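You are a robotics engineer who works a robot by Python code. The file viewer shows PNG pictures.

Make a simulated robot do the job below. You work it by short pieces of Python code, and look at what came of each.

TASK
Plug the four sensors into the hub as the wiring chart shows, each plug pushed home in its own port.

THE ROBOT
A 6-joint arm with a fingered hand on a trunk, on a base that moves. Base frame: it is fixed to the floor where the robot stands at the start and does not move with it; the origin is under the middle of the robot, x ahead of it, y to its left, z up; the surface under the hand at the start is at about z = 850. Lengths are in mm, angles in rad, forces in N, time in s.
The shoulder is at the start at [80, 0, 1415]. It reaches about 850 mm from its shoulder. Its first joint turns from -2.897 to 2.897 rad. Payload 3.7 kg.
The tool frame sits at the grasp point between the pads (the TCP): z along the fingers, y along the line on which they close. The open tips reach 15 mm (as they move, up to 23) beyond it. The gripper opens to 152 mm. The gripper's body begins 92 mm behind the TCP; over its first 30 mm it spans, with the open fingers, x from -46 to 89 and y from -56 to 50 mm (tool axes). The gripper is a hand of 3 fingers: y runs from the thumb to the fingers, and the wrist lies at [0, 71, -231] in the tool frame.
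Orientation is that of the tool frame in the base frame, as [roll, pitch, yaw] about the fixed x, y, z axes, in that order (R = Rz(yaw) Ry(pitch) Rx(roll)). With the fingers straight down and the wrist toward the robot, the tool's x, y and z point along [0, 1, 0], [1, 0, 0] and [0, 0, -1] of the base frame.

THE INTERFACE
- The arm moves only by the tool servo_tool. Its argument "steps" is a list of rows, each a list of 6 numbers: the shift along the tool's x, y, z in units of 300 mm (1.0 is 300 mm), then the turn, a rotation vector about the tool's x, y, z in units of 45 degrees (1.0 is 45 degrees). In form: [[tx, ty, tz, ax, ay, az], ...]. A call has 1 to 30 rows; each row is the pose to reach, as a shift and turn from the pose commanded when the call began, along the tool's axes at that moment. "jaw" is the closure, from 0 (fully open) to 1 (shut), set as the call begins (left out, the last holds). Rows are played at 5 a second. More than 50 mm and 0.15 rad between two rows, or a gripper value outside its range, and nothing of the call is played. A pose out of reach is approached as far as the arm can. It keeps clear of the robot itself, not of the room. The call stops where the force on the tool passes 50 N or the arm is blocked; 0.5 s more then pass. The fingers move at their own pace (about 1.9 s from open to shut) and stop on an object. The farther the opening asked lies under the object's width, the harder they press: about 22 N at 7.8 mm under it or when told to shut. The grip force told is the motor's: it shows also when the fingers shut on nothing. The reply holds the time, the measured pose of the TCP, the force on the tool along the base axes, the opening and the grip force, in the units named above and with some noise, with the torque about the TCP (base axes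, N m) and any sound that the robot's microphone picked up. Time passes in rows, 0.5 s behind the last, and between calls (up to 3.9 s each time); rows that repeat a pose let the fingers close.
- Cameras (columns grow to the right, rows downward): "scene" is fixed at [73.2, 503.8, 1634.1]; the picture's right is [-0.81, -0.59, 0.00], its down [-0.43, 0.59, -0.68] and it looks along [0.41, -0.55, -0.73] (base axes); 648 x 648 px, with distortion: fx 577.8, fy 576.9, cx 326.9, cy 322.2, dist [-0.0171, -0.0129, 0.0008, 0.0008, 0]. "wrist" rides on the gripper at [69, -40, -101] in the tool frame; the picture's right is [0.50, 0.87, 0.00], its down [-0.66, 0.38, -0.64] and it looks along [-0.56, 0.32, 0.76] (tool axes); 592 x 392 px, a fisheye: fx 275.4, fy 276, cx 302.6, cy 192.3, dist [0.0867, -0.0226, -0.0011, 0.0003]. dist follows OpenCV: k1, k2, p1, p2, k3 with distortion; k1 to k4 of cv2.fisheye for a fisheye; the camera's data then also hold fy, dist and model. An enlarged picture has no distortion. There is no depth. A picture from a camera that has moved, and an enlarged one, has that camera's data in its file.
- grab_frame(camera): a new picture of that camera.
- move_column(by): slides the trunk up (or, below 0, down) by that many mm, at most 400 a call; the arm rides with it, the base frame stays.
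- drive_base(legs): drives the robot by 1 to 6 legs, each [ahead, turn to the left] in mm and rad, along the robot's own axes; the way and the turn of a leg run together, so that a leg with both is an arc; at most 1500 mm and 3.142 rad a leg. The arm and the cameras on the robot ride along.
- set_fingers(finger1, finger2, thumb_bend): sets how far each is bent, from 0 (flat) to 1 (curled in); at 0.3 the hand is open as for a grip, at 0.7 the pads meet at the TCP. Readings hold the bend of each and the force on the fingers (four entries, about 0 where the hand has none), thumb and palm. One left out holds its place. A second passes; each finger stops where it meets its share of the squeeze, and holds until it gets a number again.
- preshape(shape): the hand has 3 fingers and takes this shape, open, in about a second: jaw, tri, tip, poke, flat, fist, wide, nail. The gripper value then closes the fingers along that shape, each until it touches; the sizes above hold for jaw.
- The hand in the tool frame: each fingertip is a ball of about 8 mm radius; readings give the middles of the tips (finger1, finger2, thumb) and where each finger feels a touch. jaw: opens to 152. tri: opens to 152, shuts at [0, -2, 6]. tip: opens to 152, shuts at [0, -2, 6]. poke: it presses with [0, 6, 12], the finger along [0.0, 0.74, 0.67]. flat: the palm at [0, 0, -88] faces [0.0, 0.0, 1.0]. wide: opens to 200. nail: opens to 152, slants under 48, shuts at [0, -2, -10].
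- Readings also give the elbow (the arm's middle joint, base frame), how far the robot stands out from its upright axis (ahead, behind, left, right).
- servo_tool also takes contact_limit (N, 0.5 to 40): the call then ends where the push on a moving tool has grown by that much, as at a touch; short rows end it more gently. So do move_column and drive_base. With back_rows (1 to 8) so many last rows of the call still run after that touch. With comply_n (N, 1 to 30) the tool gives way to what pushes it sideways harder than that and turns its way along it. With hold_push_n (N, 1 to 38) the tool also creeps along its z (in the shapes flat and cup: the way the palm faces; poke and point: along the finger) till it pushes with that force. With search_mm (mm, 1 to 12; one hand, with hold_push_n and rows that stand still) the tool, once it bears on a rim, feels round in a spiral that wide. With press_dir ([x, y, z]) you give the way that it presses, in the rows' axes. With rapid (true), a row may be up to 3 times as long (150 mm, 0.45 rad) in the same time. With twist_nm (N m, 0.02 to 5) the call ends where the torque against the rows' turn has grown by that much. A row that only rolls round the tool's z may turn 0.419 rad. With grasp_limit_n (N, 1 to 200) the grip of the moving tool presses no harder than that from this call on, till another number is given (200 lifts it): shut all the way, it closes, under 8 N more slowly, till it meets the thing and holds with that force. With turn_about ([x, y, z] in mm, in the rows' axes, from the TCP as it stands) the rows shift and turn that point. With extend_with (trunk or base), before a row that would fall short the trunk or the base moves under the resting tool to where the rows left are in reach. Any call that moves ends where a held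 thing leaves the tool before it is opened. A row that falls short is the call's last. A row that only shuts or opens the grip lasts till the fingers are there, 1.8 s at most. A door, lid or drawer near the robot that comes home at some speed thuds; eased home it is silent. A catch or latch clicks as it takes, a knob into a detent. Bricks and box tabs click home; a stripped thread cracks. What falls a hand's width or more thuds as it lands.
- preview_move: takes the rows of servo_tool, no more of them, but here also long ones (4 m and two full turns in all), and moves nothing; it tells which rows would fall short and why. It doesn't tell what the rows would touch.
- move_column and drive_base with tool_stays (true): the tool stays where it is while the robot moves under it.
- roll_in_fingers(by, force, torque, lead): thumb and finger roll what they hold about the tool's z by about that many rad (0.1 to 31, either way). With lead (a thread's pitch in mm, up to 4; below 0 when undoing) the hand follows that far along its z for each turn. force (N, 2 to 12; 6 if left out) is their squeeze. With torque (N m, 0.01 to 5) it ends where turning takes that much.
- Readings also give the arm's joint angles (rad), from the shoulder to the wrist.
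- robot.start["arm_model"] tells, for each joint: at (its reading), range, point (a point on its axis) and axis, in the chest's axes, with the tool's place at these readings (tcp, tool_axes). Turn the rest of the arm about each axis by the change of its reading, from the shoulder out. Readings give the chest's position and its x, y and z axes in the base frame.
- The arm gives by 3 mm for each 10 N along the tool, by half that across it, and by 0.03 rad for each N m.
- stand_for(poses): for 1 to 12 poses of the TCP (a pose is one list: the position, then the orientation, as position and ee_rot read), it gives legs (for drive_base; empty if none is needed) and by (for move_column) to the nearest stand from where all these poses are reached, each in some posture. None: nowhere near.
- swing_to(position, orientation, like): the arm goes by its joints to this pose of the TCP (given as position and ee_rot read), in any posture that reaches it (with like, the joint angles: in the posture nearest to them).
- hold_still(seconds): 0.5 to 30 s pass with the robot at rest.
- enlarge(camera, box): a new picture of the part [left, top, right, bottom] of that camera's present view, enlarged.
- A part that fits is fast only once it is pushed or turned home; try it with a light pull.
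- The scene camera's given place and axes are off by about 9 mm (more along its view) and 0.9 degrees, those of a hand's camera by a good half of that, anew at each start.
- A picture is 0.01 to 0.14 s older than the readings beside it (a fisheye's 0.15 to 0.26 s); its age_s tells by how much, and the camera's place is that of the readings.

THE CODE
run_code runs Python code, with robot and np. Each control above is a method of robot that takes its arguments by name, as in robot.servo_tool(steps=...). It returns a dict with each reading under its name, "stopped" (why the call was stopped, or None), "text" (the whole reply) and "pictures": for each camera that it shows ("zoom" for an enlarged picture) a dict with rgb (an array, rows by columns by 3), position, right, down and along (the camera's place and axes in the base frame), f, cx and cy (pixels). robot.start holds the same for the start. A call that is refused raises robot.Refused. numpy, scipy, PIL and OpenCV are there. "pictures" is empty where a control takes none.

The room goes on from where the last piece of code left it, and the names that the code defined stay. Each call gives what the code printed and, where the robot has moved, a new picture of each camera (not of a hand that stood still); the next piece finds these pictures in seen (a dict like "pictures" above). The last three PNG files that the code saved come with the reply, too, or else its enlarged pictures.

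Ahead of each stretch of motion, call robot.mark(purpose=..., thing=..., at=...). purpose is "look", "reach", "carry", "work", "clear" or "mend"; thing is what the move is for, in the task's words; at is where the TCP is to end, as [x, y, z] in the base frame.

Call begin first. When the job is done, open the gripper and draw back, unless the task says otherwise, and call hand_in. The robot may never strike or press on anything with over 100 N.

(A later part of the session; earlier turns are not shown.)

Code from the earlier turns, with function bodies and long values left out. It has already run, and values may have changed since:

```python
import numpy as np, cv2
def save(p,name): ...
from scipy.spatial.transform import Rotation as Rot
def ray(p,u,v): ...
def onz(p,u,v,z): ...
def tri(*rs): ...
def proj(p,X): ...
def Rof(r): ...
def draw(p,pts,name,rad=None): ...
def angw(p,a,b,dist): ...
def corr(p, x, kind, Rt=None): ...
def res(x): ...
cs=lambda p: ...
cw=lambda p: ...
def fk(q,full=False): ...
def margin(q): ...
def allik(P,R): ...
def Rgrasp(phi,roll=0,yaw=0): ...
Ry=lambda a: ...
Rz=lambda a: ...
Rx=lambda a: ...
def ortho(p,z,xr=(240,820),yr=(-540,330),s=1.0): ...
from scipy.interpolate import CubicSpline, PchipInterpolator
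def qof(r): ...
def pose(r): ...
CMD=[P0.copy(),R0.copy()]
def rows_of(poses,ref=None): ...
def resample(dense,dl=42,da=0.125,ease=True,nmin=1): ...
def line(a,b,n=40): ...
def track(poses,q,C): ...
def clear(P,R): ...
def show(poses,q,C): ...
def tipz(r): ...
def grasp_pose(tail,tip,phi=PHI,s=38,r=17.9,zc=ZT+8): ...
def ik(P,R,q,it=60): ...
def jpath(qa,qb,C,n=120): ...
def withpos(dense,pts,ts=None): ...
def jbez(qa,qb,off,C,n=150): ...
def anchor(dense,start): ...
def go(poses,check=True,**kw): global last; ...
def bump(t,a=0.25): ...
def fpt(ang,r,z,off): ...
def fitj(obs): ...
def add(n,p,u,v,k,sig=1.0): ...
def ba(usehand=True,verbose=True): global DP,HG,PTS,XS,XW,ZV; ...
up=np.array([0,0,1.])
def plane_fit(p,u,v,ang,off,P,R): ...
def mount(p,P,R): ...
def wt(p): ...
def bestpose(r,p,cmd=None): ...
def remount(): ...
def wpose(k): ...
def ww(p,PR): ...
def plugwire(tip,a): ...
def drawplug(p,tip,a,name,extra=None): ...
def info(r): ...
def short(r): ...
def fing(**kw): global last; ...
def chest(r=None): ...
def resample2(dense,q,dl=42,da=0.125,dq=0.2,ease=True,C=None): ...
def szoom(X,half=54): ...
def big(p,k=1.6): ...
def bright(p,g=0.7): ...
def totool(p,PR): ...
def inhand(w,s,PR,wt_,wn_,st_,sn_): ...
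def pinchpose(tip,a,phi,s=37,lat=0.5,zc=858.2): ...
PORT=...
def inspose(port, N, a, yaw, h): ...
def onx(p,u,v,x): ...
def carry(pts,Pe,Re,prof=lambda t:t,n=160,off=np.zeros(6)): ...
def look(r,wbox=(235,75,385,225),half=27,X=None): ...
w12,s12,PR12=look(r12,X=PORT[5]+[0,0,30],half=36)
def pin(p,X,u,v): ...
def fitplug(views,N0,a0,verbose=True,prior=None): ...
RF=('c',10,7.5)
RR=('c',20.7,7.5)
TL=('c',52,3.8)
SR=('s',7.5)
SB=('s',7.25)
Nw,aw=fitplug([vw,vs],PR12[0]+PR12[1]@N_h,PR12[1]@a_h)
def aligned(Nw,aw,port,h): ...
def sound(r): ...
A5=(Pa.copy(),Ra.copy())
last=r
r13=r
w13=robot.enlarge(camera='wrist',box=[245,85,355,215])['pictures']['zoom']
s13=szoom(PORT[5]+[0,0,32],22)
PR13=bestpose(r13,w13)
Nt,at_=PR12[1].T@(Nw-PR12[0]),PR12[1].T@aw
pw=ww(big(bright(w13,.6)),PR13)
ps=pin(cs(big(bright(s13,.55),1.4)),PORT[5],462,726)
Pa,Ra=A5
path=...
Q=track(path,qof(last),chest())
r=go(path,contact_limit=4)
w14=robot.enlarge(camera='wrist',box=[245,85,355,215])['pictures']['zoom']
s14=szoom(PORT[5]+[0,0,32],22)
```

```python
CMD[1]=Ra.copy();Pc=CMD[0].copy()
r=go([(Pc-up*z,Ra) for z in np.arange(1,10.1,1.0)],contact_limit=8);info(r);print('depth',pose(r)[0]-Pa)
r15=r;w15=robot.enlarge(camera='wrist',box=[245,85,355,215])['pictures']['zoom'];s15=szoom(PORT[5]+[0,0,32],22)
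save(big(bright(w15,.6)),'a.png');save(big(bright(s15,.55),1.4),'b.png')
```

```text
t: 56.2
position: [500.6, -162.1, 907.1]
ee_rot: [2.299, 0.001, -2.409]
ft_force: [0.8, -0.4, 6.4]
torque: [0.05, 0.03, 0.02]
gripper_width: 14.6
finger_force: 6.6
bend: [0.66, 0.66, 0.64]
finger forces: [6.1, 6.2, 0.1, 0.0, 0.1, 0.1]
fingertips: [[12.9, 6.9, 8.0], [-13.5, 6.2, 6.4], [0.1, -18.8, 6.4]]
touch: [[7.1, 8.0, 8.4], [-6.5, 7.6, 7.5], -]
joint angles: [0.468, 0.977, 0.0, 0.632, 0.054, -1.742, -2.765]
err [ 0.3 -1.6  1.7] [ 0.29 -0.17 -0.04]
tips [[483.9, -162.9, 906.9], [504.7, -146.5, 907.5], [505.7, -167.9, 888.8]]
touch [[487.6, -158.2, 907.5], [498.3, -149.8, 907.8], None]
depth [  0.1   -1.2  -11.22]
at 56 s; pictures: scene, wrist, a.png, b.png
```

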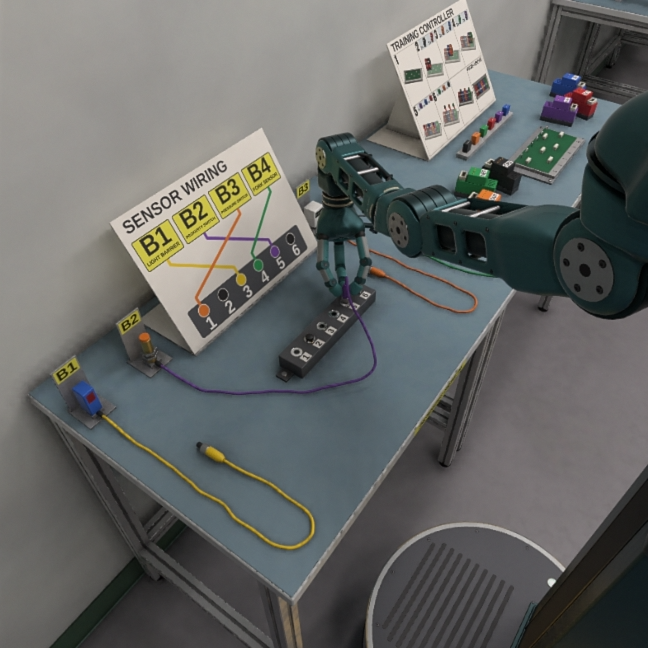

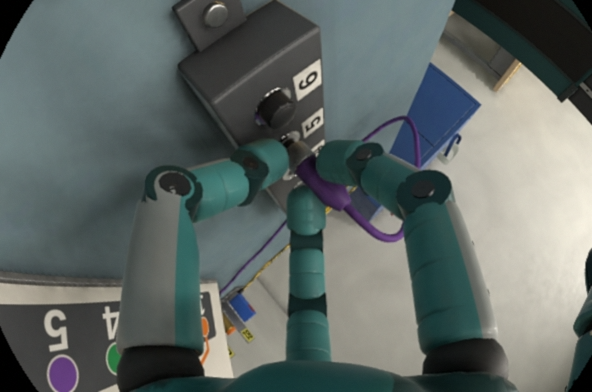

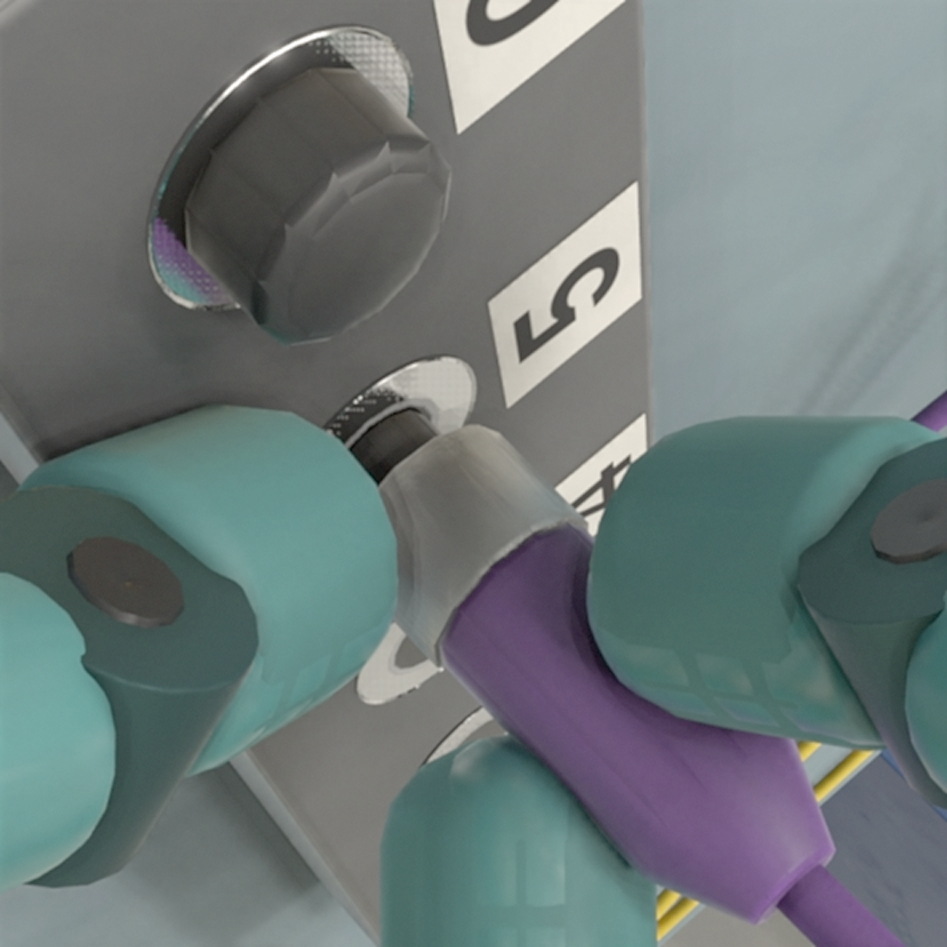

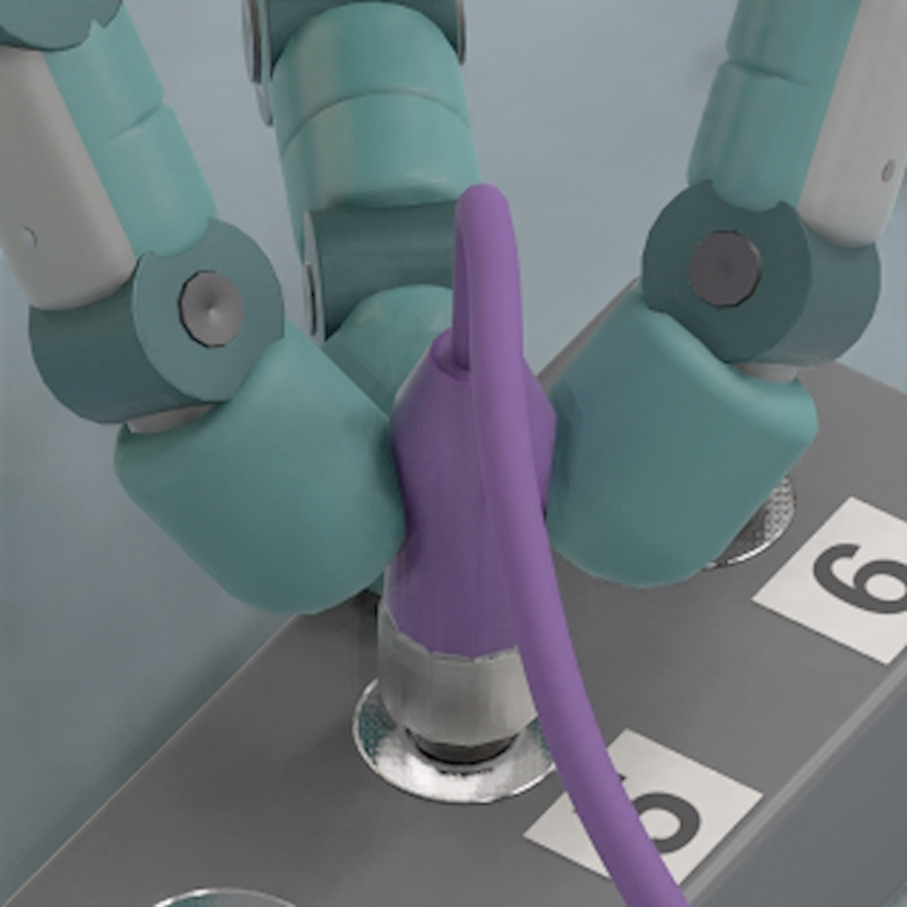

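```python
def Rcoax(yaw):
    z=np.array([0,0,-1.]);y=-np.array([np.cos(yaw),np.sin(yaw),0]);return np.stack([np.cross(y,z),y,z],1)
CMD[:]=[Pc-up*10,Ra.copy()]
bias=np.array([0.4,-0.2,0])
Rc=Rcoax(np.radians(-48));Pco=PORT[5]+bias+up*(33.5+5.5)
robot.mark(purpose='reach',thing='purple plug of sensor B2, three-finger grip',at=[float(x) for x in Pco])
r=go([(CMD[0]+up*3,Ra)])
def regrip_path(Pco,Rc,n=40):
    g0=np.array([0,8,8.]);g1=np.array([0,0,5.5]);X0=CMD[0]+CMD[1]@g0;X1=Pco+Rc@g1;out=[]
    for t,(P,R) in zip(np.linspace(0,1,n),line(tuple(CMD),(CMD[0],Rc),n)):
        out.append((X0+(X1-X0)*min(1,2*t)-R@(g0+(g1-g0)*t),R))
    return out
path=resample2(regrip_path(Pco,Rc),qof(last),dl=4,da=.12,dq=.17);Q=show(path,qof(last),chest())
r=go(path,jaw=0.81);info(r)
r16=r;w16=robot.enlarge(camera='wrist',box=[235,110,375,260])['pictures']['zoom'];s16=szoom(PORT[5]+[0,0,32],26)
save(big(bright(w16,.6),1.3),'a.png');save(big(bright(s16,.55),1.3),'b.png')
```

```text
t: 56.7
position: [500.8, -160.4, 906.6]
ee_rot: [2.304, -0.001, -2.41]
ft_force: [-0.5, -1.0, 1.1]
torque: [-0.05, 0.02, 0.03]
gripper_width: 14.6
finger_force: 6.9
bend: [0.66, 0.66, 0.64]
finger forces: [7.3, 6.4, 0.0, 0.0, 0.0, 0.1]
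fingertips: [[12.9, 6.9, 8.0], [-13.5, 6.2, 6.4], [0.1, -18.8, 6.4]]
touch: [[7.0, 8.0, 8.1], [-7.6, 8.3, 8.4], -]
joint angles: [0.466, 0.969, 0.0, 0.654, 0.052, -1.754, -2.761]
err [ 0.5  0.1 -1.8] [-0.   -0.28 -0.09]
[ 500. -160.  909.] z [-0.49  0.54 -0.68] q [ 0.46  0.94  0.72  0.04 -1.78 -2.76] e0.000 m0.23 clr 31 95
[ 500. -160.  910.] z [-0.47  0.51 -0.72] q [ 0.45  0.88  0.88  0.02 -1.82 -2.75] e0.000 m0.19 clr 32 101
[ 500. -159.  912.] z [-0.43  0.48 -0.76] q [ 0.44  0.82  1.03 -0.   -1.85 -2.75] e0.000 m0.15 clr 33 108
[ 499. -158.  913.] z [-0.39  0.43 -0.81] q [ 0.43  0.76  1.18 -0.04 -1.87 -2.74] e0.000 m0.13 clr 34 116
[ 498. -157.  915.] z [-0.34  0.37 -0.86] q [ 0.41  0.7   1.33 -0.08 -1.88 -2.74] e0.000 m0.13 clr 36 125
[ 497. -156.  917.] z [-0.28  0.3  -0.91] q [ 0.39  0.64  1.48 -0.13 -1.87 -2.74] e0.000 m0.13 clr 38 136
[ 496. -155.  918.] z [-0.21  0.23 -0.95] q [ 0.36  0.58  1.62 -0.18 -1.85 -2.74] e0.000 m0.16 clr 38 139
[ 495. -153.  918.] z [-0.14  0.15 -0.98] q [ 0.33  0.51  1.73 -0.24 -1.81 -2.74] e0.000 m0.20 clr 38 140
[ 494. -152.  918.] z [-0.07  0.08 -0.99] q [ 0.3   0.45  1.84 -0.3  -1.75 -2.74] e0.000 m0.26 clr 38 141
[ 493. -151.  918.] z [-0.02  0.02 -1.  ] q [ 0.27  0.41  1.89 -0.34 -1.71 -2.73] e0.000 m0.27 clr 38 141
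[ 493. -151.  918.] z [ 0. -0. -1.] q [ 0.26  0.39  1.92 -0.36 -1.68 -2.72] e0.000 m0.28 clr 38 141
t: 59.3
position: [493.0, -151.4, 917.8]
ee_rot: [-3.141, 0.001, -2.406]
ft_force: [-0.2, -0.1, 0.1]
torque: [-0.01, -0.02, -0.03]
gripper_width: 28.3
finger_force: 0.1
bend: [0.62, 0.62, 0.62]
finger forces: [0.0, 0.0, 0.0, 0.0, 0.0, 0.1]
fingertips: [[19.9, 11.4, 7.6], [-20.0, 10.4, 6.3], [0.5, -22.5, 6.1]]
joint angles: [0.264, 0.389, 0.0, 1.923, -0.358, -1.686, -2.726]
err [-0.1 -0.3 -0.4] [ 0.01 -0.07  0.15]
tips [[470.6, -156.3, 910.2], [500.9, -130.3, 911.5], [507.7, -168.4, 911.7]]
at 59 s; pictures: scene, wrist, a.png, b.png
```

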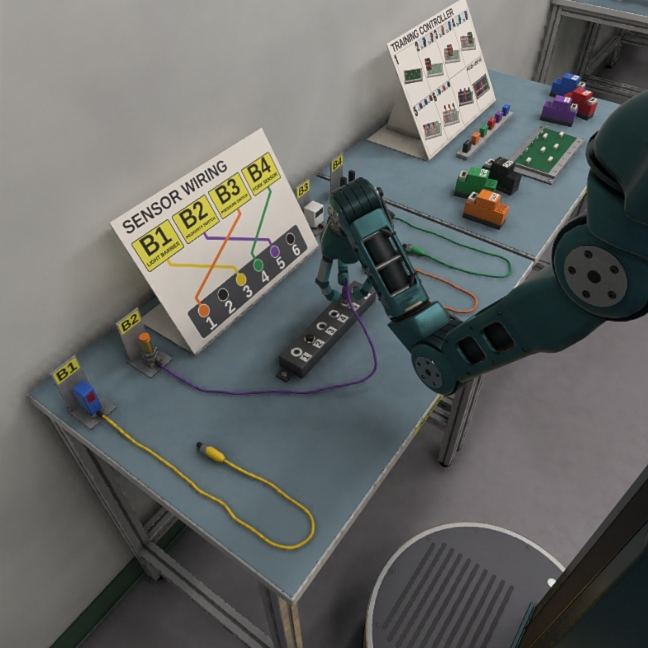

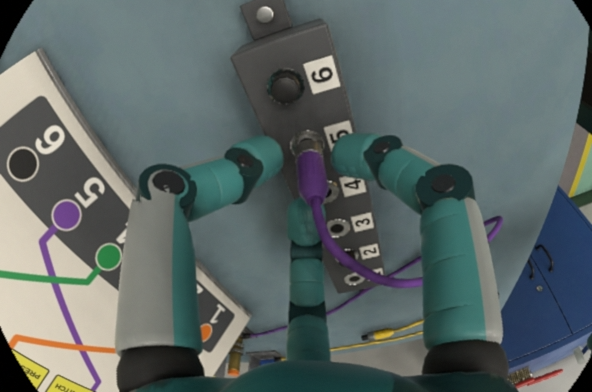

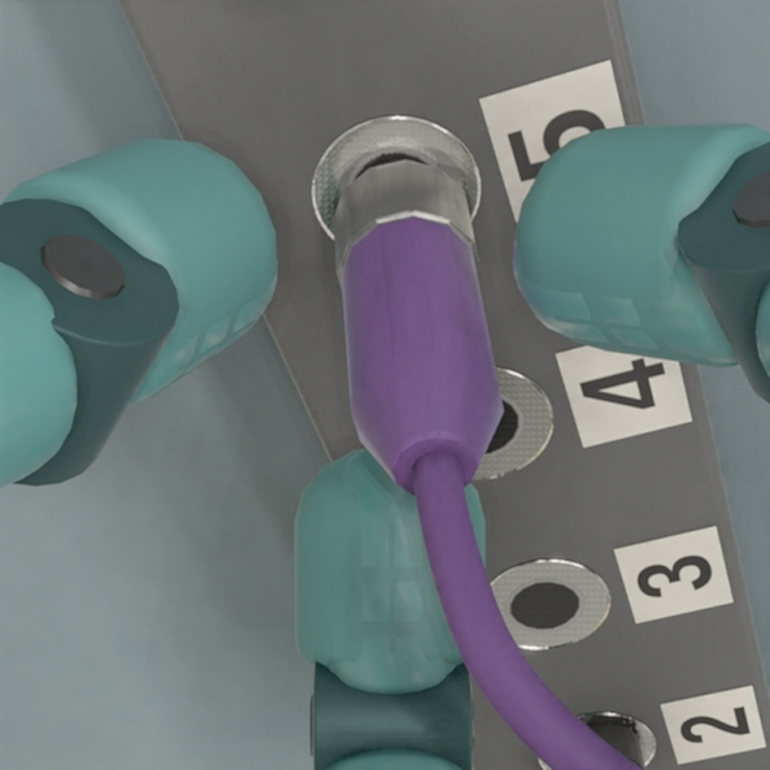

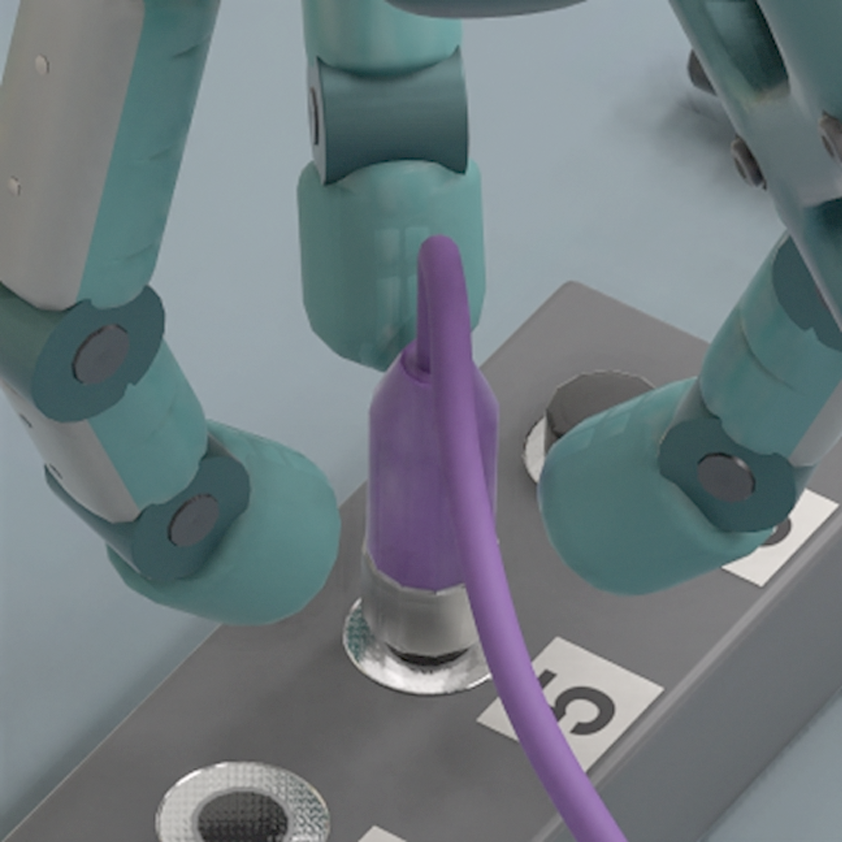

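```python
robot.mark(purpose='work',thing='purple plug of sensor B2, press home in port 5',at=[float(x) for x in Pco-up*5])
r=go([(Pco,Rc)],jaw=1.0);info(r)
r17=r;w17=robot.enlarge(camera='wrist',box=[235,110,375,260])['pictures']['zoom'];s17=szoom(PORT[5]+[0,0,32],26)
save(big(bright(w17,.6),1.3),'a.png');save(big(bright(s17,.55),1.3),'b.png')
```

```text
t: 60.9
position: [493.1, -151.6, 917.3]
ee_rot: [3.141, 0.001, -2.407]
ft_force: [0.0, 0.5, 0.5]
mean force: [0.03, -0.12, 0.17]
torque: [0.04, 0.04, 0.0]
gripper_width: 8.0
finger_force: 22.1
bend: [0.67, 0.68, 0.69]
finger forces: [21.5, 19.8, 0.0, 0.1, 18.0, 0.0]
fingertips: [[12.4, 7.5, 5.0], [-11.1, 7.3, 6.3], [0.3, -7.1, 5.2]]
touch: [[8.4, 5.7, 5.4], [-7.2, 6.3, 6.3], [0.7, -3.2, 4.4]]
joint angles: [0.265, 0.389, 0.0, 1.922, -0.358, -1.686, -2.726]
err [ 0.  -0.5 -0.9] [ 0.06 -0.02  0.09]
tips [[478.9, -154.3, 912.3], [496.4, -138.7, 911.0], [497.6, -157.1, 912.1]]
touch [[483.0, -153.0, 911.9], [494.2, -142.1, 911.0], [494.7, -154.4, 912.9]]
at 61 s; pictures: scene, wrist, a.png, b.png
```

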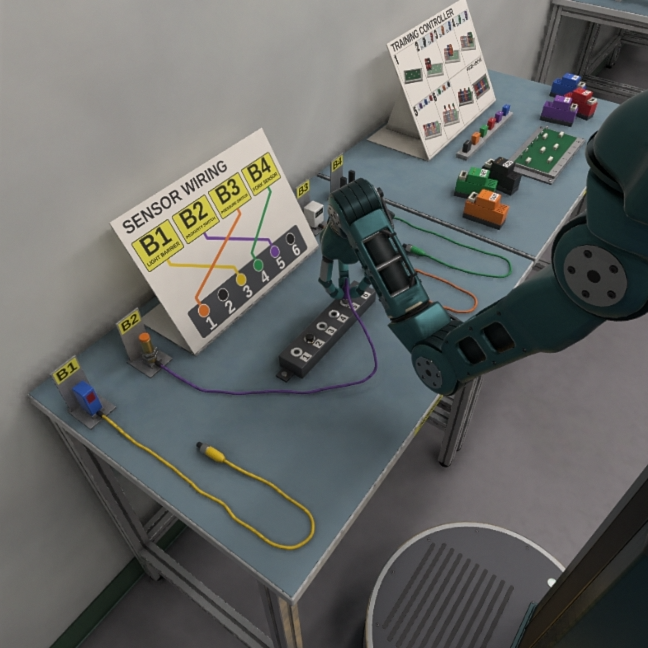

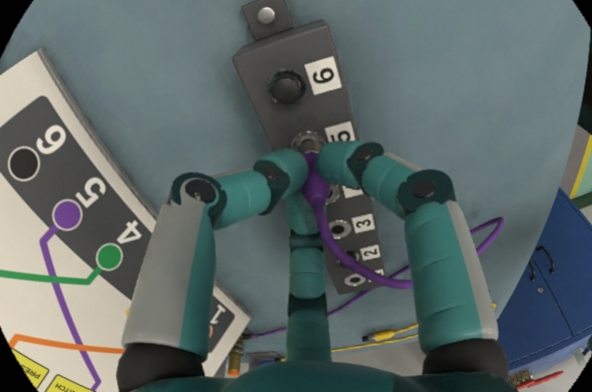

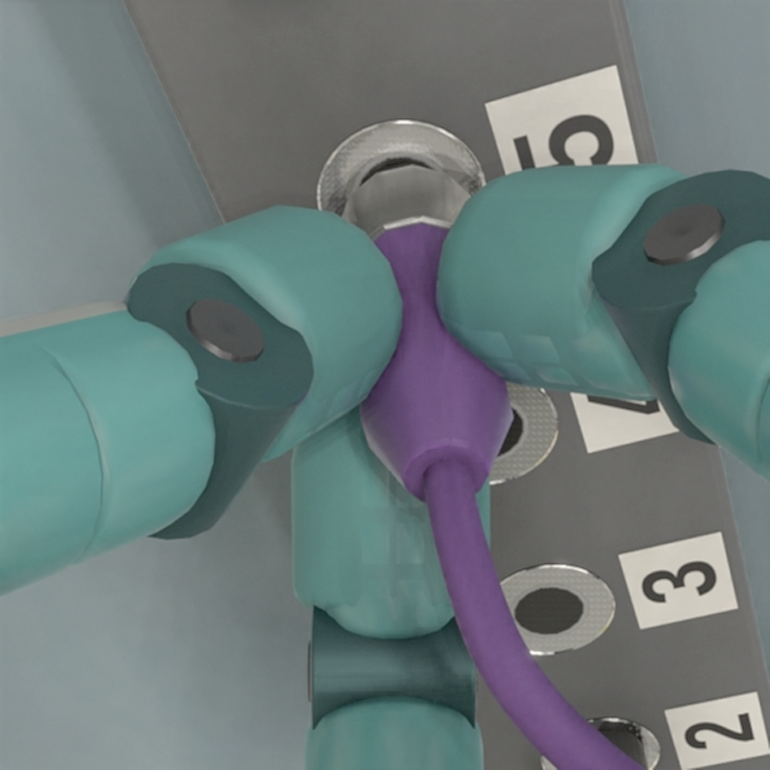

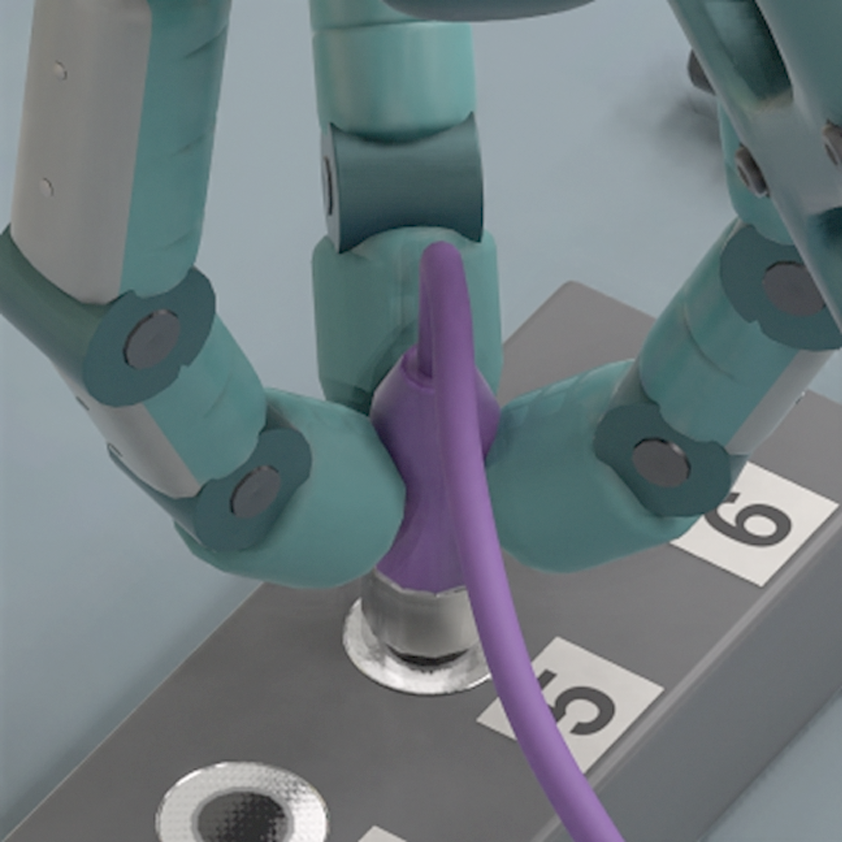

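```python
PR17=bestpose(r17,w17,tuple(CMD))
pw=pin(ww(big(bright(w17,.6),1.3),PR17),PORT[5],401,194);ps=cs(big(bright(s17,.55),1.3));ps=pin(ps,PORT[5],*(proj(ps,onz(pin(cs(big(s13,1.4)),PORT[5],462,726),462,726,879.2))[0]*0+[428,636]))
vw=(pw,[(RF,[(365,178),(405,164),(445,178)]),(RR,[(385,229),(415,223),(445,226)]),(SB,[(361,408),(513,408)]),(TL,[(408,478),(425,452),(450,444),(478,455),(490,478)])])
vs=(ps,[(RF,[(372,630),(400,651),(430,657),(462,651)]),(RR,[(385,578),(410,590),(440,592),(465,587)]),(SR,[(361,600)]),(SB,[(371,412),(499,415)]),(TL,[(401,366),(410,381),(428,387)])])
Nw,aw=fitplug([vw,vs],PORT[5]-up*5,np.array([0,0,-1.]))
print(Nw-PORT[5],aw,'grip pt',Nw-38*aw-PORT[5])
drawplug(pw,Nw,aw,'a.png',[PORT[5]]);drawplug(ps,Nw,aw,'b.png',[PORT[5]])
```

```text
pin shift [1.81 0.15 0.36]
pin shift [ 0.21  0.2  -0.06]
pin shift [0.23 0.09 0.05]
rms 0.21 [-0.1 -0.2  0.2  0.2  0.3  0.1  0.   0.1  0.1 -0.3 -0.4 -0.  -0.2  0.2 -0.  -0.2 -0.4  0.3  0.3  0.3  0.   0.1  0.   0.  -0.3 -0.3  0. ]
[ 0.61 -0.08 -4.66] [ 0.06 -0.07 -1.  ] grip pt [-1.58  2.52 33.19]
at 61 s; pictures: a.png, b.png
```

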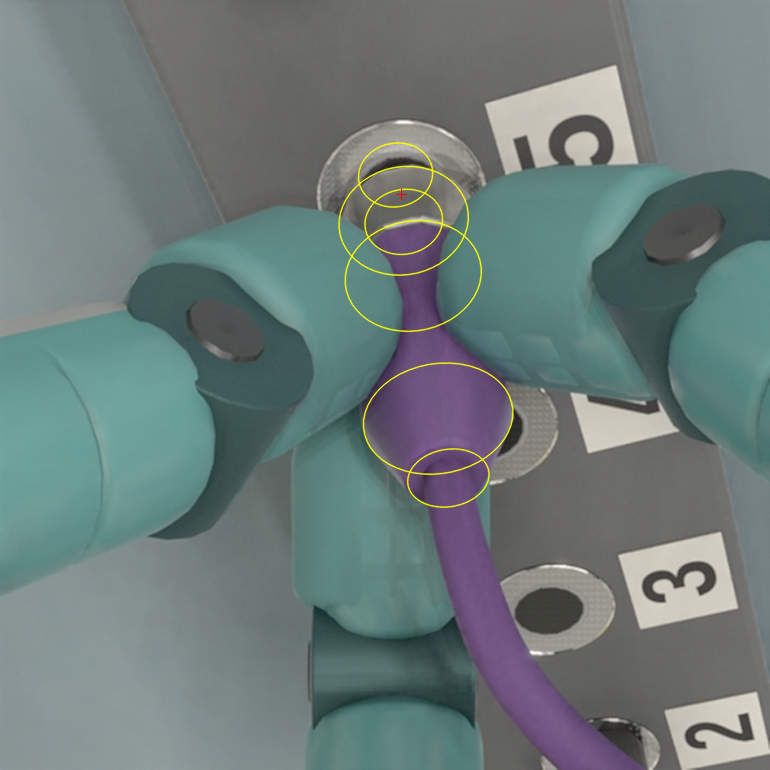

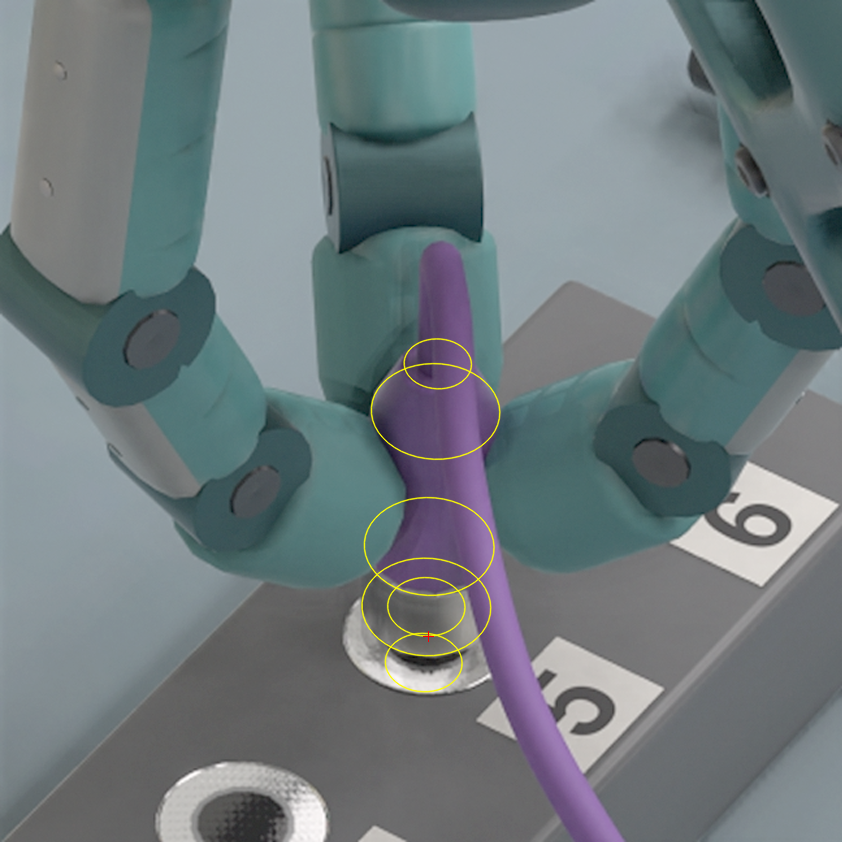

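```python
Nc=Nw-aw*3
Pa,Ra=aligned(Nc,aw,PORT[5],Nc[2]-PORT[5][2])
path=resample2(line(tuple(CMD),(Pa-up*1.0,Ra)),qof(last),dl=2,da=.05,ease=False)+[(Pa-up*z,Ra) for z in np.arange(2.5,15.1,1.5)]
r=go(path,contact_limit=22);info(r);print('depth',pose(r)[0]-Pa)
r18=r;w18=robot.enlarge(camera='wrist',box=[235,110,375,260])['pictures']['zoom'];s18=szoom(PORT[5]+[0,0,32],26)
save(big(bright(w18,.6),1.3),'a.png');save(big(bright(s18,.55),1.3),'b.png')
```

```text
t: 63.6
position: [496.3, -155.0, 910.6]
ee_rot: [3.055, 0.015, -2.409]
ft_force: [-0.2, -0.5, 14.9]
torque: [0.0, 0.11, 0.02]
gripper_width: 9.6
finger_force: 22.2
bend: [0.67, 0.68, 0.68]
finger forces: [25.9, 23.9, 0.2, 0.0, 20.2, 0.0]
fingertips: [[13.2, 6.9, 5.3], [-11.2, 5.5, 5.3], [-0.3, -8.0, 4.4]]
touch: [[8.2, 6.2, 6.3], [-6.1, 5.0, 4.6], [1.3, -2.2, 4.5]]
joint angles: [0.304, 0.435, 0.0, 1.829, -0.29, -1.709, -2.726]
heard: snap
err [ 1.29 -0.99  7.08] [ 0.33 -0.62 -0.02]
tips [[481.6, -158.3, 905.7], [500.7, -143.0, 906.0], [501.7, -160.4, 905.5]]
touch [[485.8, -155.4, 904.7], [497.3, -146.9, 906.5], [496.6, -157.2, 905.9]]
depth [ 1.29 -0.99 -7.42]
at 64 s; pictures: scene, wrist, a.png, b.png
```

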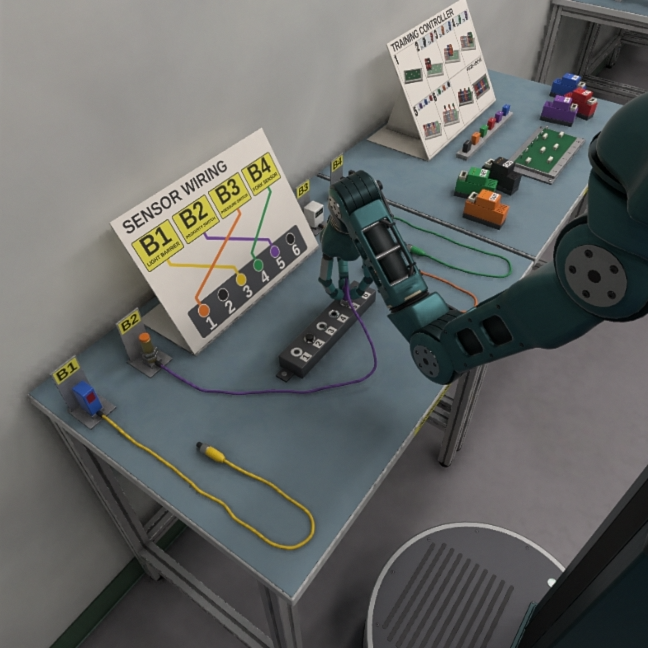

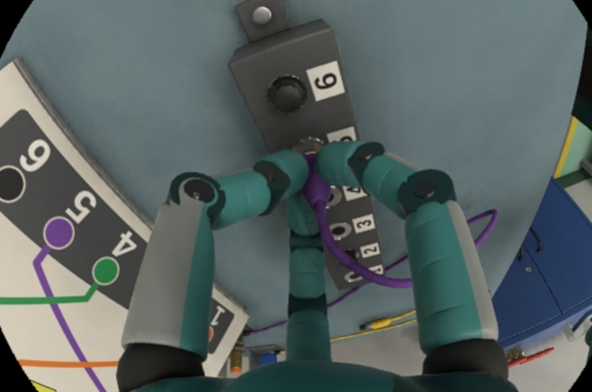

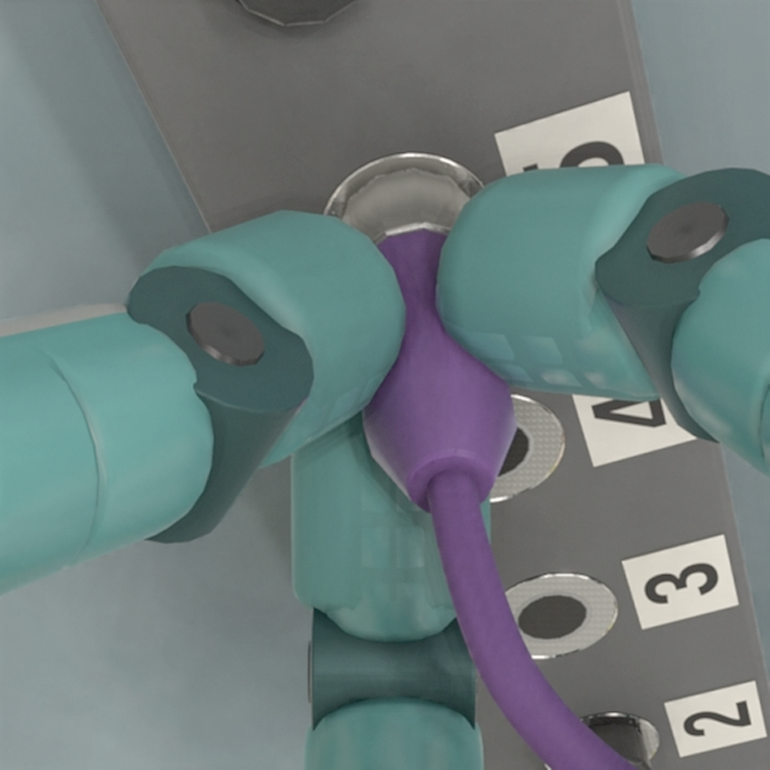

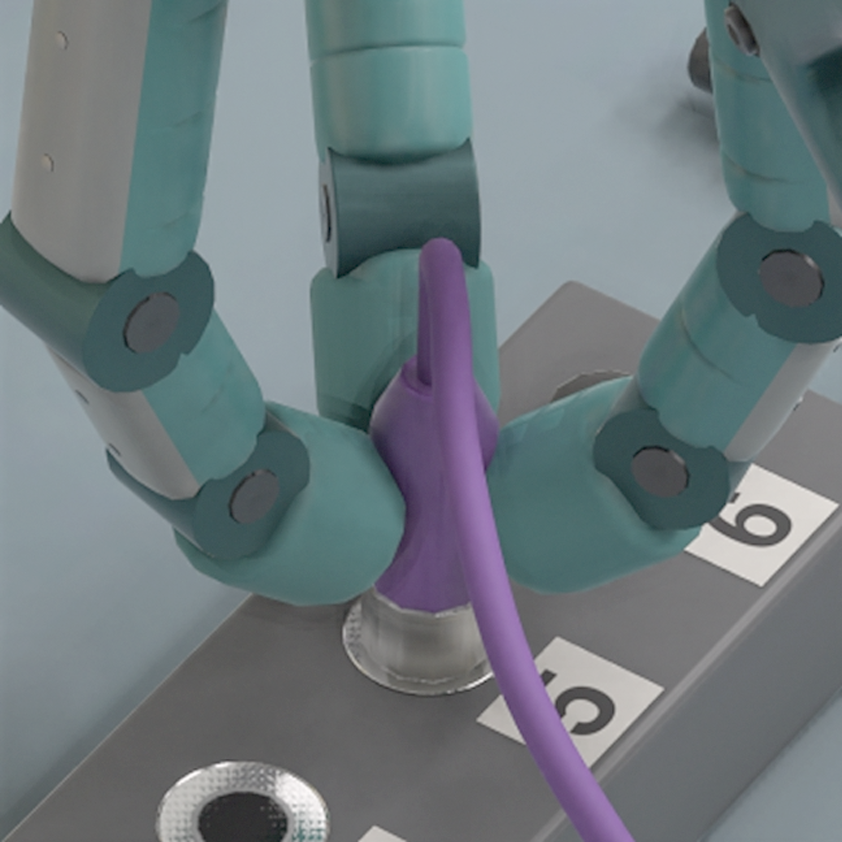

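```python
robot.mark(purpose='work',thing='purple plug of sensor B2, light pull',at=[float(x) for x in Pa-up*3])
r=go([(Pa-up*z,Ra) for z in (10,6.5,4,2.8,2.8)]);info(r);print('depth',pose(r)[0]-Pa)
s19=szoom(PORT[5]+[0,0,32],26);save(big(bright(s19,.55),1.3),'b.png')
```

```text
t: 65.9
position: [496.4, -153.7, 912.8]
ee_rot: [3.049, 0.008, -2.408]
ft_force: [-1.7, 0.4, -4.0]
torque: [-0.04, 0.0, 0.01]
gripper_width: 9.3
finger_force: 21.4
bend: [0.67, 0.68, 0.68]
finger forces: [22.5, 20.8, 0.0, 0.0, 14.6, 0.0]
fingertips: [[13.2, 6.9, 5.3], [-10.6, 6.7, 5.7], [-0.5, -9.2, 4.9]]
touch: [[7.9, 6.3, 6.1], [-5.8, 6.2, 5.6], [1.0, -3.1, 4.8]]
joint angles: [0.302, 0.438, 0.0, 1.838, -0.291, -1.728, -2.733]
err [ 1.39  0.31 -2.42] [ 0.32 -0.09  0.04]
tips [[481.7, -157.0, 908.1], [499.5, -141.2, 907.8], [502.6, -159.8, 907.1]]
touch [[486.0, -153.9, 907.2], [496.3, -144.8, 907.8], [497.5, -156.3, 907.7]]
depth [ 1.39  0.31 -5.22]
at 66 s; pictures: scene, wrist, b.png
```

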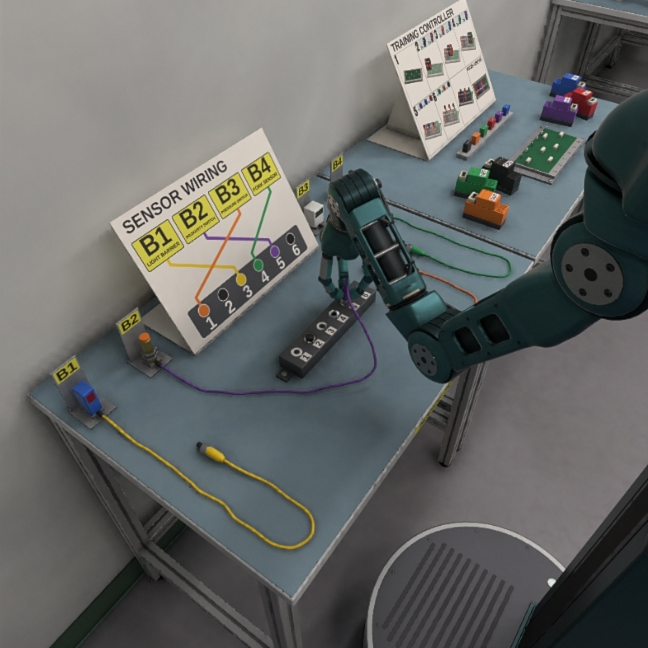

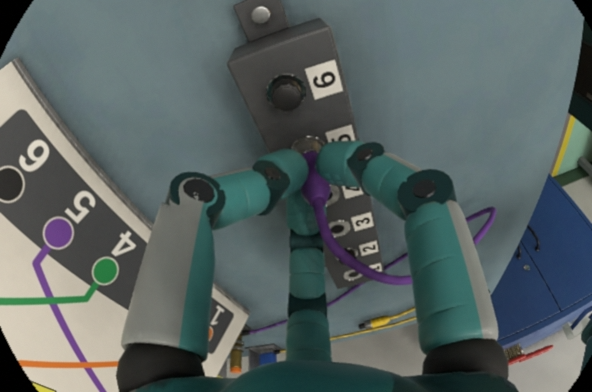

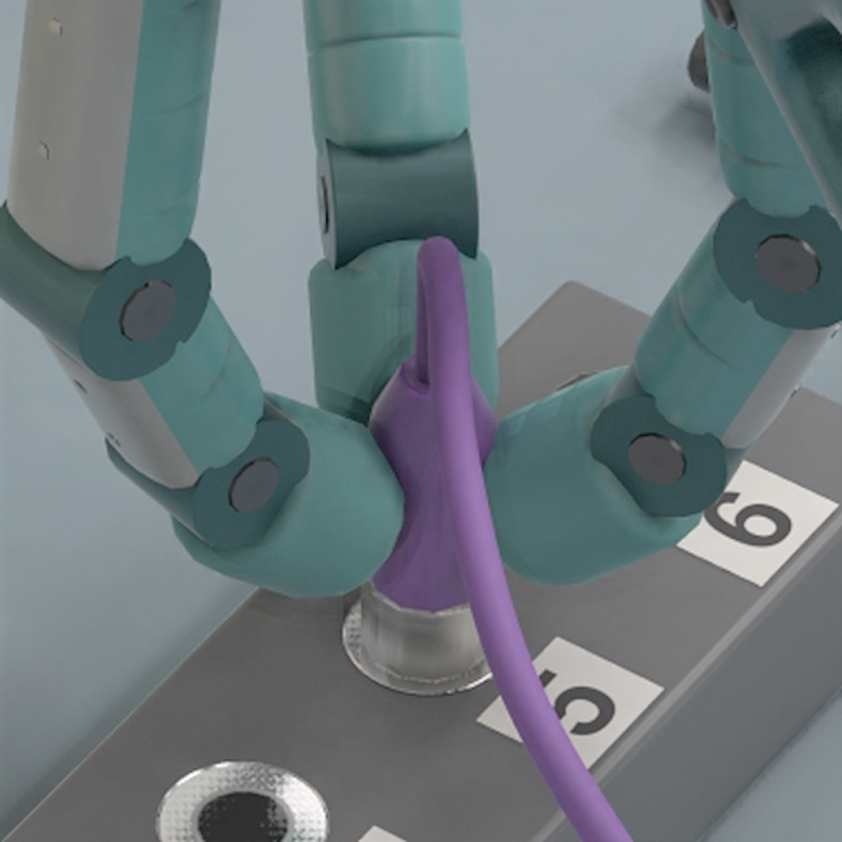

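```python
PHI=np.radians(41)
def axis_of(tail,tip):
    a=(tip-tail)*[1,1,0];return a/np.linalg.norm(a)
ay=axis_of(PTS['y_tail'],PTS['y_tip']);Pg,Rg=pinchpose(PTS['y_tip'],ay,PHI,lat=0);Ppre=Pg+up*18
sy=szoom(PTS['y_tip']-25*ay,27);drawplug(cs(sy),PTS['y_tip'],ay,'a.png')
C=chest()
def transit(Pup,Ppre,Rg,pts,qsel,off=np.zeros(6),n=200,lead=0.0):
    C=chest();qa,_=ik(Pup-C,CMD[1],qof(last));qb=qsel([q for q in allik(Ppre-C,Rg) if margin(q)>0 and q[2]>0.25])
    X=np.array([CMD[0],CMD[0]+(Pup-CMD[0])*0.5,Pup]+[np.array(p,float) for p in pts]+[Ppre]);ts=np.r_[0,np.cumsum(np.linalg.norm(np.diff(X,axis=0),axis=1))];ts/=ts[-1]
    sp=PchipInterpolator(ts,X);out=[];t0=ts[2]*0.8;t1=ts[-2]+(1-ts[-2])*0.6
    for t in np.linspace(0,1,n):
        u=np.clip((t-t0)/(t1-t0),0,1);u=0.5*u+0.5*u*u*(3-2*u)
        out.append((sp(t),fk(qa+(qb-qa)*u+off*4*u*(1-u))[:3,:3]))
    return out,qa,qb
d,qa,qb=transit(CMD[0]+up*62,Ppre,Rg,[(490,-110,1000),(482,30,1000),(472,170,955),Ppre+[-2,-6,24]],lambda qs:min(qs,key=lambda q:np.abs(q-qof(last)).sum()))
print(qa,qb)
path=resample2(d,qof(last),dl=32,da=.135,dq=.2)
path=[(CMD[0]-up*1.5,CMD[1].copy())]+path
print(len(path));Q=show(path,qof(last),C)
print(robot.preview_move(steps=rows_of(path))['text'])
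```

```text
[ 0.3   0.55  1.93 -0.32 -1.93 -2.79] [-0.89 -0.05  1.85 -1.34 -0.87 -1.9 ]
19
[ 495. -154.  914.] z [-0.06  0.07 -1.  ] q [ 0.3   0.44  1.84 -0.3  -1.73 -2.73] e0.000 m0.27 clr 34 138
[ 495. -154.  930.] z [-0.06  0.07 -1.  ] q [ 0.3   0.46  1.87 -0.3  -1.79 -2.75] e0.000 m0.22 clr 50 146
[ 495. -154.  961.] z [-0.06  0.07 -1.  ] q [ 0.3   0.52  1.91 -0.31 -1.88 -2.78] e0.000 m0.13 clr 81 161
[ 494. -146.  988.] z [-0.04  0.04 -1.  ] q [ 0.26  0.55  1.98 -0.36 -1.95 -2.8 ] e0.000 m0.06 clr 108 175
[ 491. -118.  999.] z [-0.02  0.02 -1.  ] q [ 0.18  0.54  2.05 -0.44 -1.99 -2.78] e0.000 m0.01 clr 119 183
[ 488.  -88. 1000.] z [ 0.02 -0.03 -1.  ] q [ 0.07  0.51  2.11 -0.54 -1.99 -2.76] e0.000 m0.02 clr 120 185
[ 487.  -57. 1000.] z [ 0.07 -0.08 -0.99] q [-0.04  0.47  2.16 -0.64 -1.96 -2.73] e0.000 m0.04 clr 120 187
[ 485.  -27. 1000.] z [ 0.12 -0.13 -0.98] q [-0.17  0.43  2.2  -0.74 -1.92 -2.7 ] e0.000 m0.09 clr 120 188
[ 484.    4. 1000.] z [ 0.19 -0.18 -0.96] q [-0.29  0.38  2.23 -0.84 -1.86 -2.66] e0.000 m0.15 clr 120 189
[ 482.   34. 1000.] z [ 0.28 -0.22 -0.94] q [-0.42  0.33  2.24 -0.93 -1.78 -2.61] e0.000 m0.23 clr 120 190
[479.  64. 996.] z [ 0.37 -0.24 -0.9 ] q [-0.54  0.27  2.25 -1.   -1.69 -2.55] e0.000 m0.32 clr 117 190
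[477.  93. 989.] z [ 0.46 -0.24 -0.86] q [-0.65  0.2   2.24 -1.05 -1.58 -2.47] e0.000 m0.33 clr 110 189
[474. 121. 979.] z [ 0.54 -0.21 -0.81] q [-0.74  0.14  2.21 -1.1  -1.46 -2.39] e0.000 m0.36 clr 99 185
[473. 147. 967.] z [ 0.62 -0.17 -0.77] q [-0.81  0.08  2.17 -1.14 -1.34 -2.31] e0.000 m0.40 clr 88 181
[472. 173. 953.] z [ 0.68 -0.12 -0.73] q [-0.86  0.03  2.12 -1.17 -1.21 -2.23] e0.000 m0.44 clr 75 175
[474. 198. 936.] z [ 0.72 -0.06 -0.69] q [-0.89 -0.01  2.05 -1.21 -1.09 -2.14] e0.000 m0.52 clr 58 165
[476. 218. 914.] z [ 0.74  0.   -0.67] q [-0.9  -0.03  1.96 -1.26 -0.96 -2.03] e0.000 m0.61 clr 36 152
[478. 225. 895.] z [ 0.75  0.03 -0.66] q [-0.89 -0.05  1.89 -1.32 -0.88 -1.94] e0.000 m0.67 clr 17 141
[479. 226. 886.] z [ 0.75  0.03 -0.66] q [-0.89 -0.05  1.85 -1.34 -0.87 -1.9 ] e0.000 m0.71 clr 8 136
every row is in reach
fingertips at the last pose, as now bent (base frame): [[479.0, 213.0, 877.0], [478.0, 237.0, 877.0], [488.0, 226.0, 890.0]]
at 66 s; pictures: scene, wrist, a.png
```

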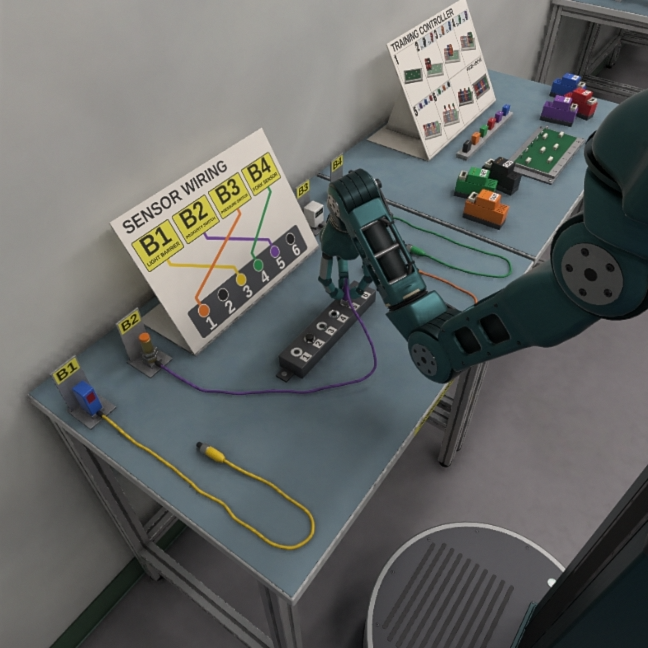

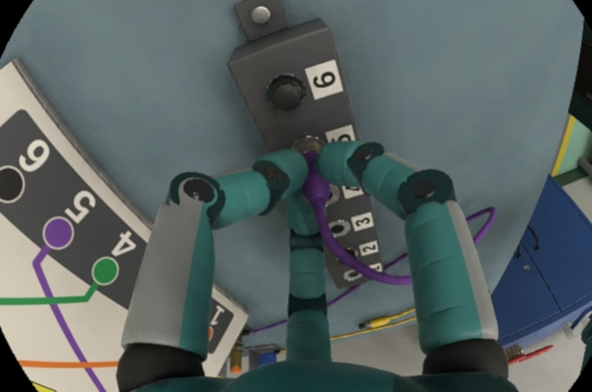

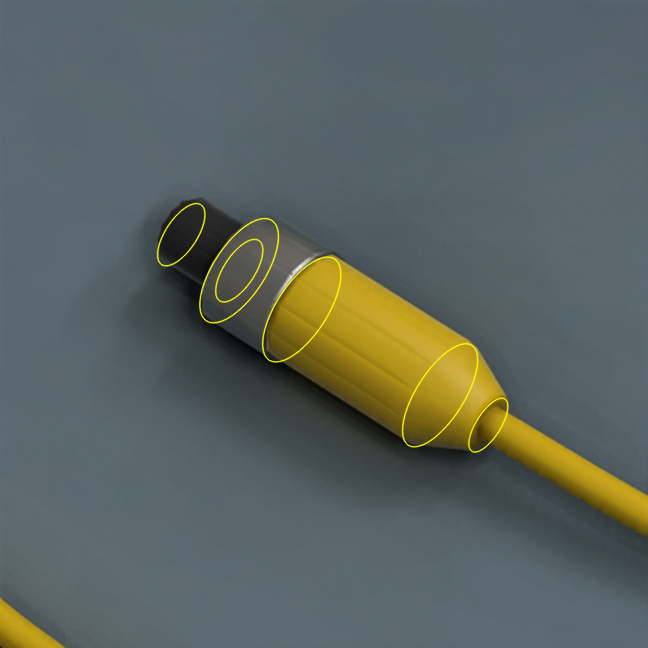

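```python
def release(h=58,jaw=0.81,thing=''):
    P,R=CMD[0].copy(),CMD[1].copy()
    robot.mark(purpose='clear',thing=thing,at=[float(x) for x in P+up*h])
    return go([(P,R)]+[(P+up*h*f,R) for f in (0.08,0.3,0.65,1.0)],jaw=jaw)
def transit(Ppre,Rg,pts,qsel,off=np.zeros(6),n=200,tf=0.6):
    C=chest();qa,_=ik(CMD[0]-C,CMD[1],qof(last));qb=qsel([q for q in allik(Ppre-C,Rg) if margin(q)>0 and q[2]>0.25])
    X=np.array([CMD[0]]+[np.array(p,float) for p in pts]+[Ppre]);ts=np.r_[0,np.cumsum(np.linalg.norm(np.diff(X,axis=0),axis=1))];ts/=ts[-1]
    sp=PchipInterpolator(ts,X);out=[];t1=ts[-2]+(1-ts[-2])*tf
    for t in np.linspace(0,1,n):
        u=np.clip(t/t1,0,1);u=0.6*u+0.4*u*u*(3-2*u)
        out.append((sp(t),fk(qa+(qb-qa)*u+off*4*u*(1-u))[:3,:3]))
    return out,qa,qb
r=release(thing='purple plug of sensor B2')
near=lambda qs:min(qs,key=lambda q:np.abs(q-qof(last)).sum())
d,qa,qb=transit(Ppre,Rg,[(494,-115,984),(484,30,985),(473,170,948),Ppre+[-2,-6,22]],near)
path=resample2(d,qof(last),dl=34,da=.135,dq=.2);Q=track(path,qof(last),chest());print(len(path),min(margin(q[:6]) for q in Q))
robot.mark(purpose='reach',thing='yellow plug of sensor B1',at=[float(x) for x in Pg])
r=go(path);info(r)
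r20=r;w20=robot.enlarge(camera='wrist',box=[260,115,400,245])['pictures']['zoom'];PR20=bestpose(r20,w20,tuple(CMD))
drawplug(ww(w20,PR20),PTS['y_tip'],ay,'a.png')
s20=szoom(PORT[5]+[0,0,25],40);save(bright(s20),'b.png')
```

```text
t: 69.3
position: [495.4, -154.2, 973.2]
ee_rot: [3.051, 0.01, -2.408]
ft_force: [0.3, 0.4, 0.2]
torque: [-0.04, -0.05, 0.0]
gripper_width: 30.4
finger_force: 0.0
bend: [0.62, 0.63, 0.62]
finger forces: [0.0, 0.0, 0.0, 0.0, 0.0, 0.0]
fingertips: [[20.7, 10.9, 6.7], [-20.4, 11.0, 6.0], [-0.1, -22.6, 6.1]]
joint angles: [0.302, 0.546, 0.0, 1.916, -0.305, -1.906, -2.787]
err [ 0.39 -0.19 -0.02] [ 0.31 -0.25  0.04]
15 0.054907975494118855
t: 72.7
position: [477.8, 226.8, 885.7]
ee_rot: [-2.285, -0.001, -1.523]
ft_force: [-1.1, 0.8, -0.7]
torque: [0.0, 0.01, 0.0]
gripper_width: 30.4
finger_force: 0.2
bend: [0.62, 0.63, 0.62]
finger forces: [0.0, 0.0, 0.1, 0.0, 0.0, 0.0]
fingertips: [[20.7, 10.9, 6.7], [-20.4, 11.0, 6.0], [-0.1, -22.6, 6.1]]
joint angles: [-0.883, -0.056, 0.0, 1.852, -1.351, -0.862, -1.885]
err [-0.74  0.74 -0.59] [-0.05 -0.08  0.12]
tips [[476.7, 206.0, 873.1], [474.2, 247.0, 873.4], [497.2, 227.8, 898.8]]
at 73 s; pictures: scene, wrist, a.png, b.png
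```

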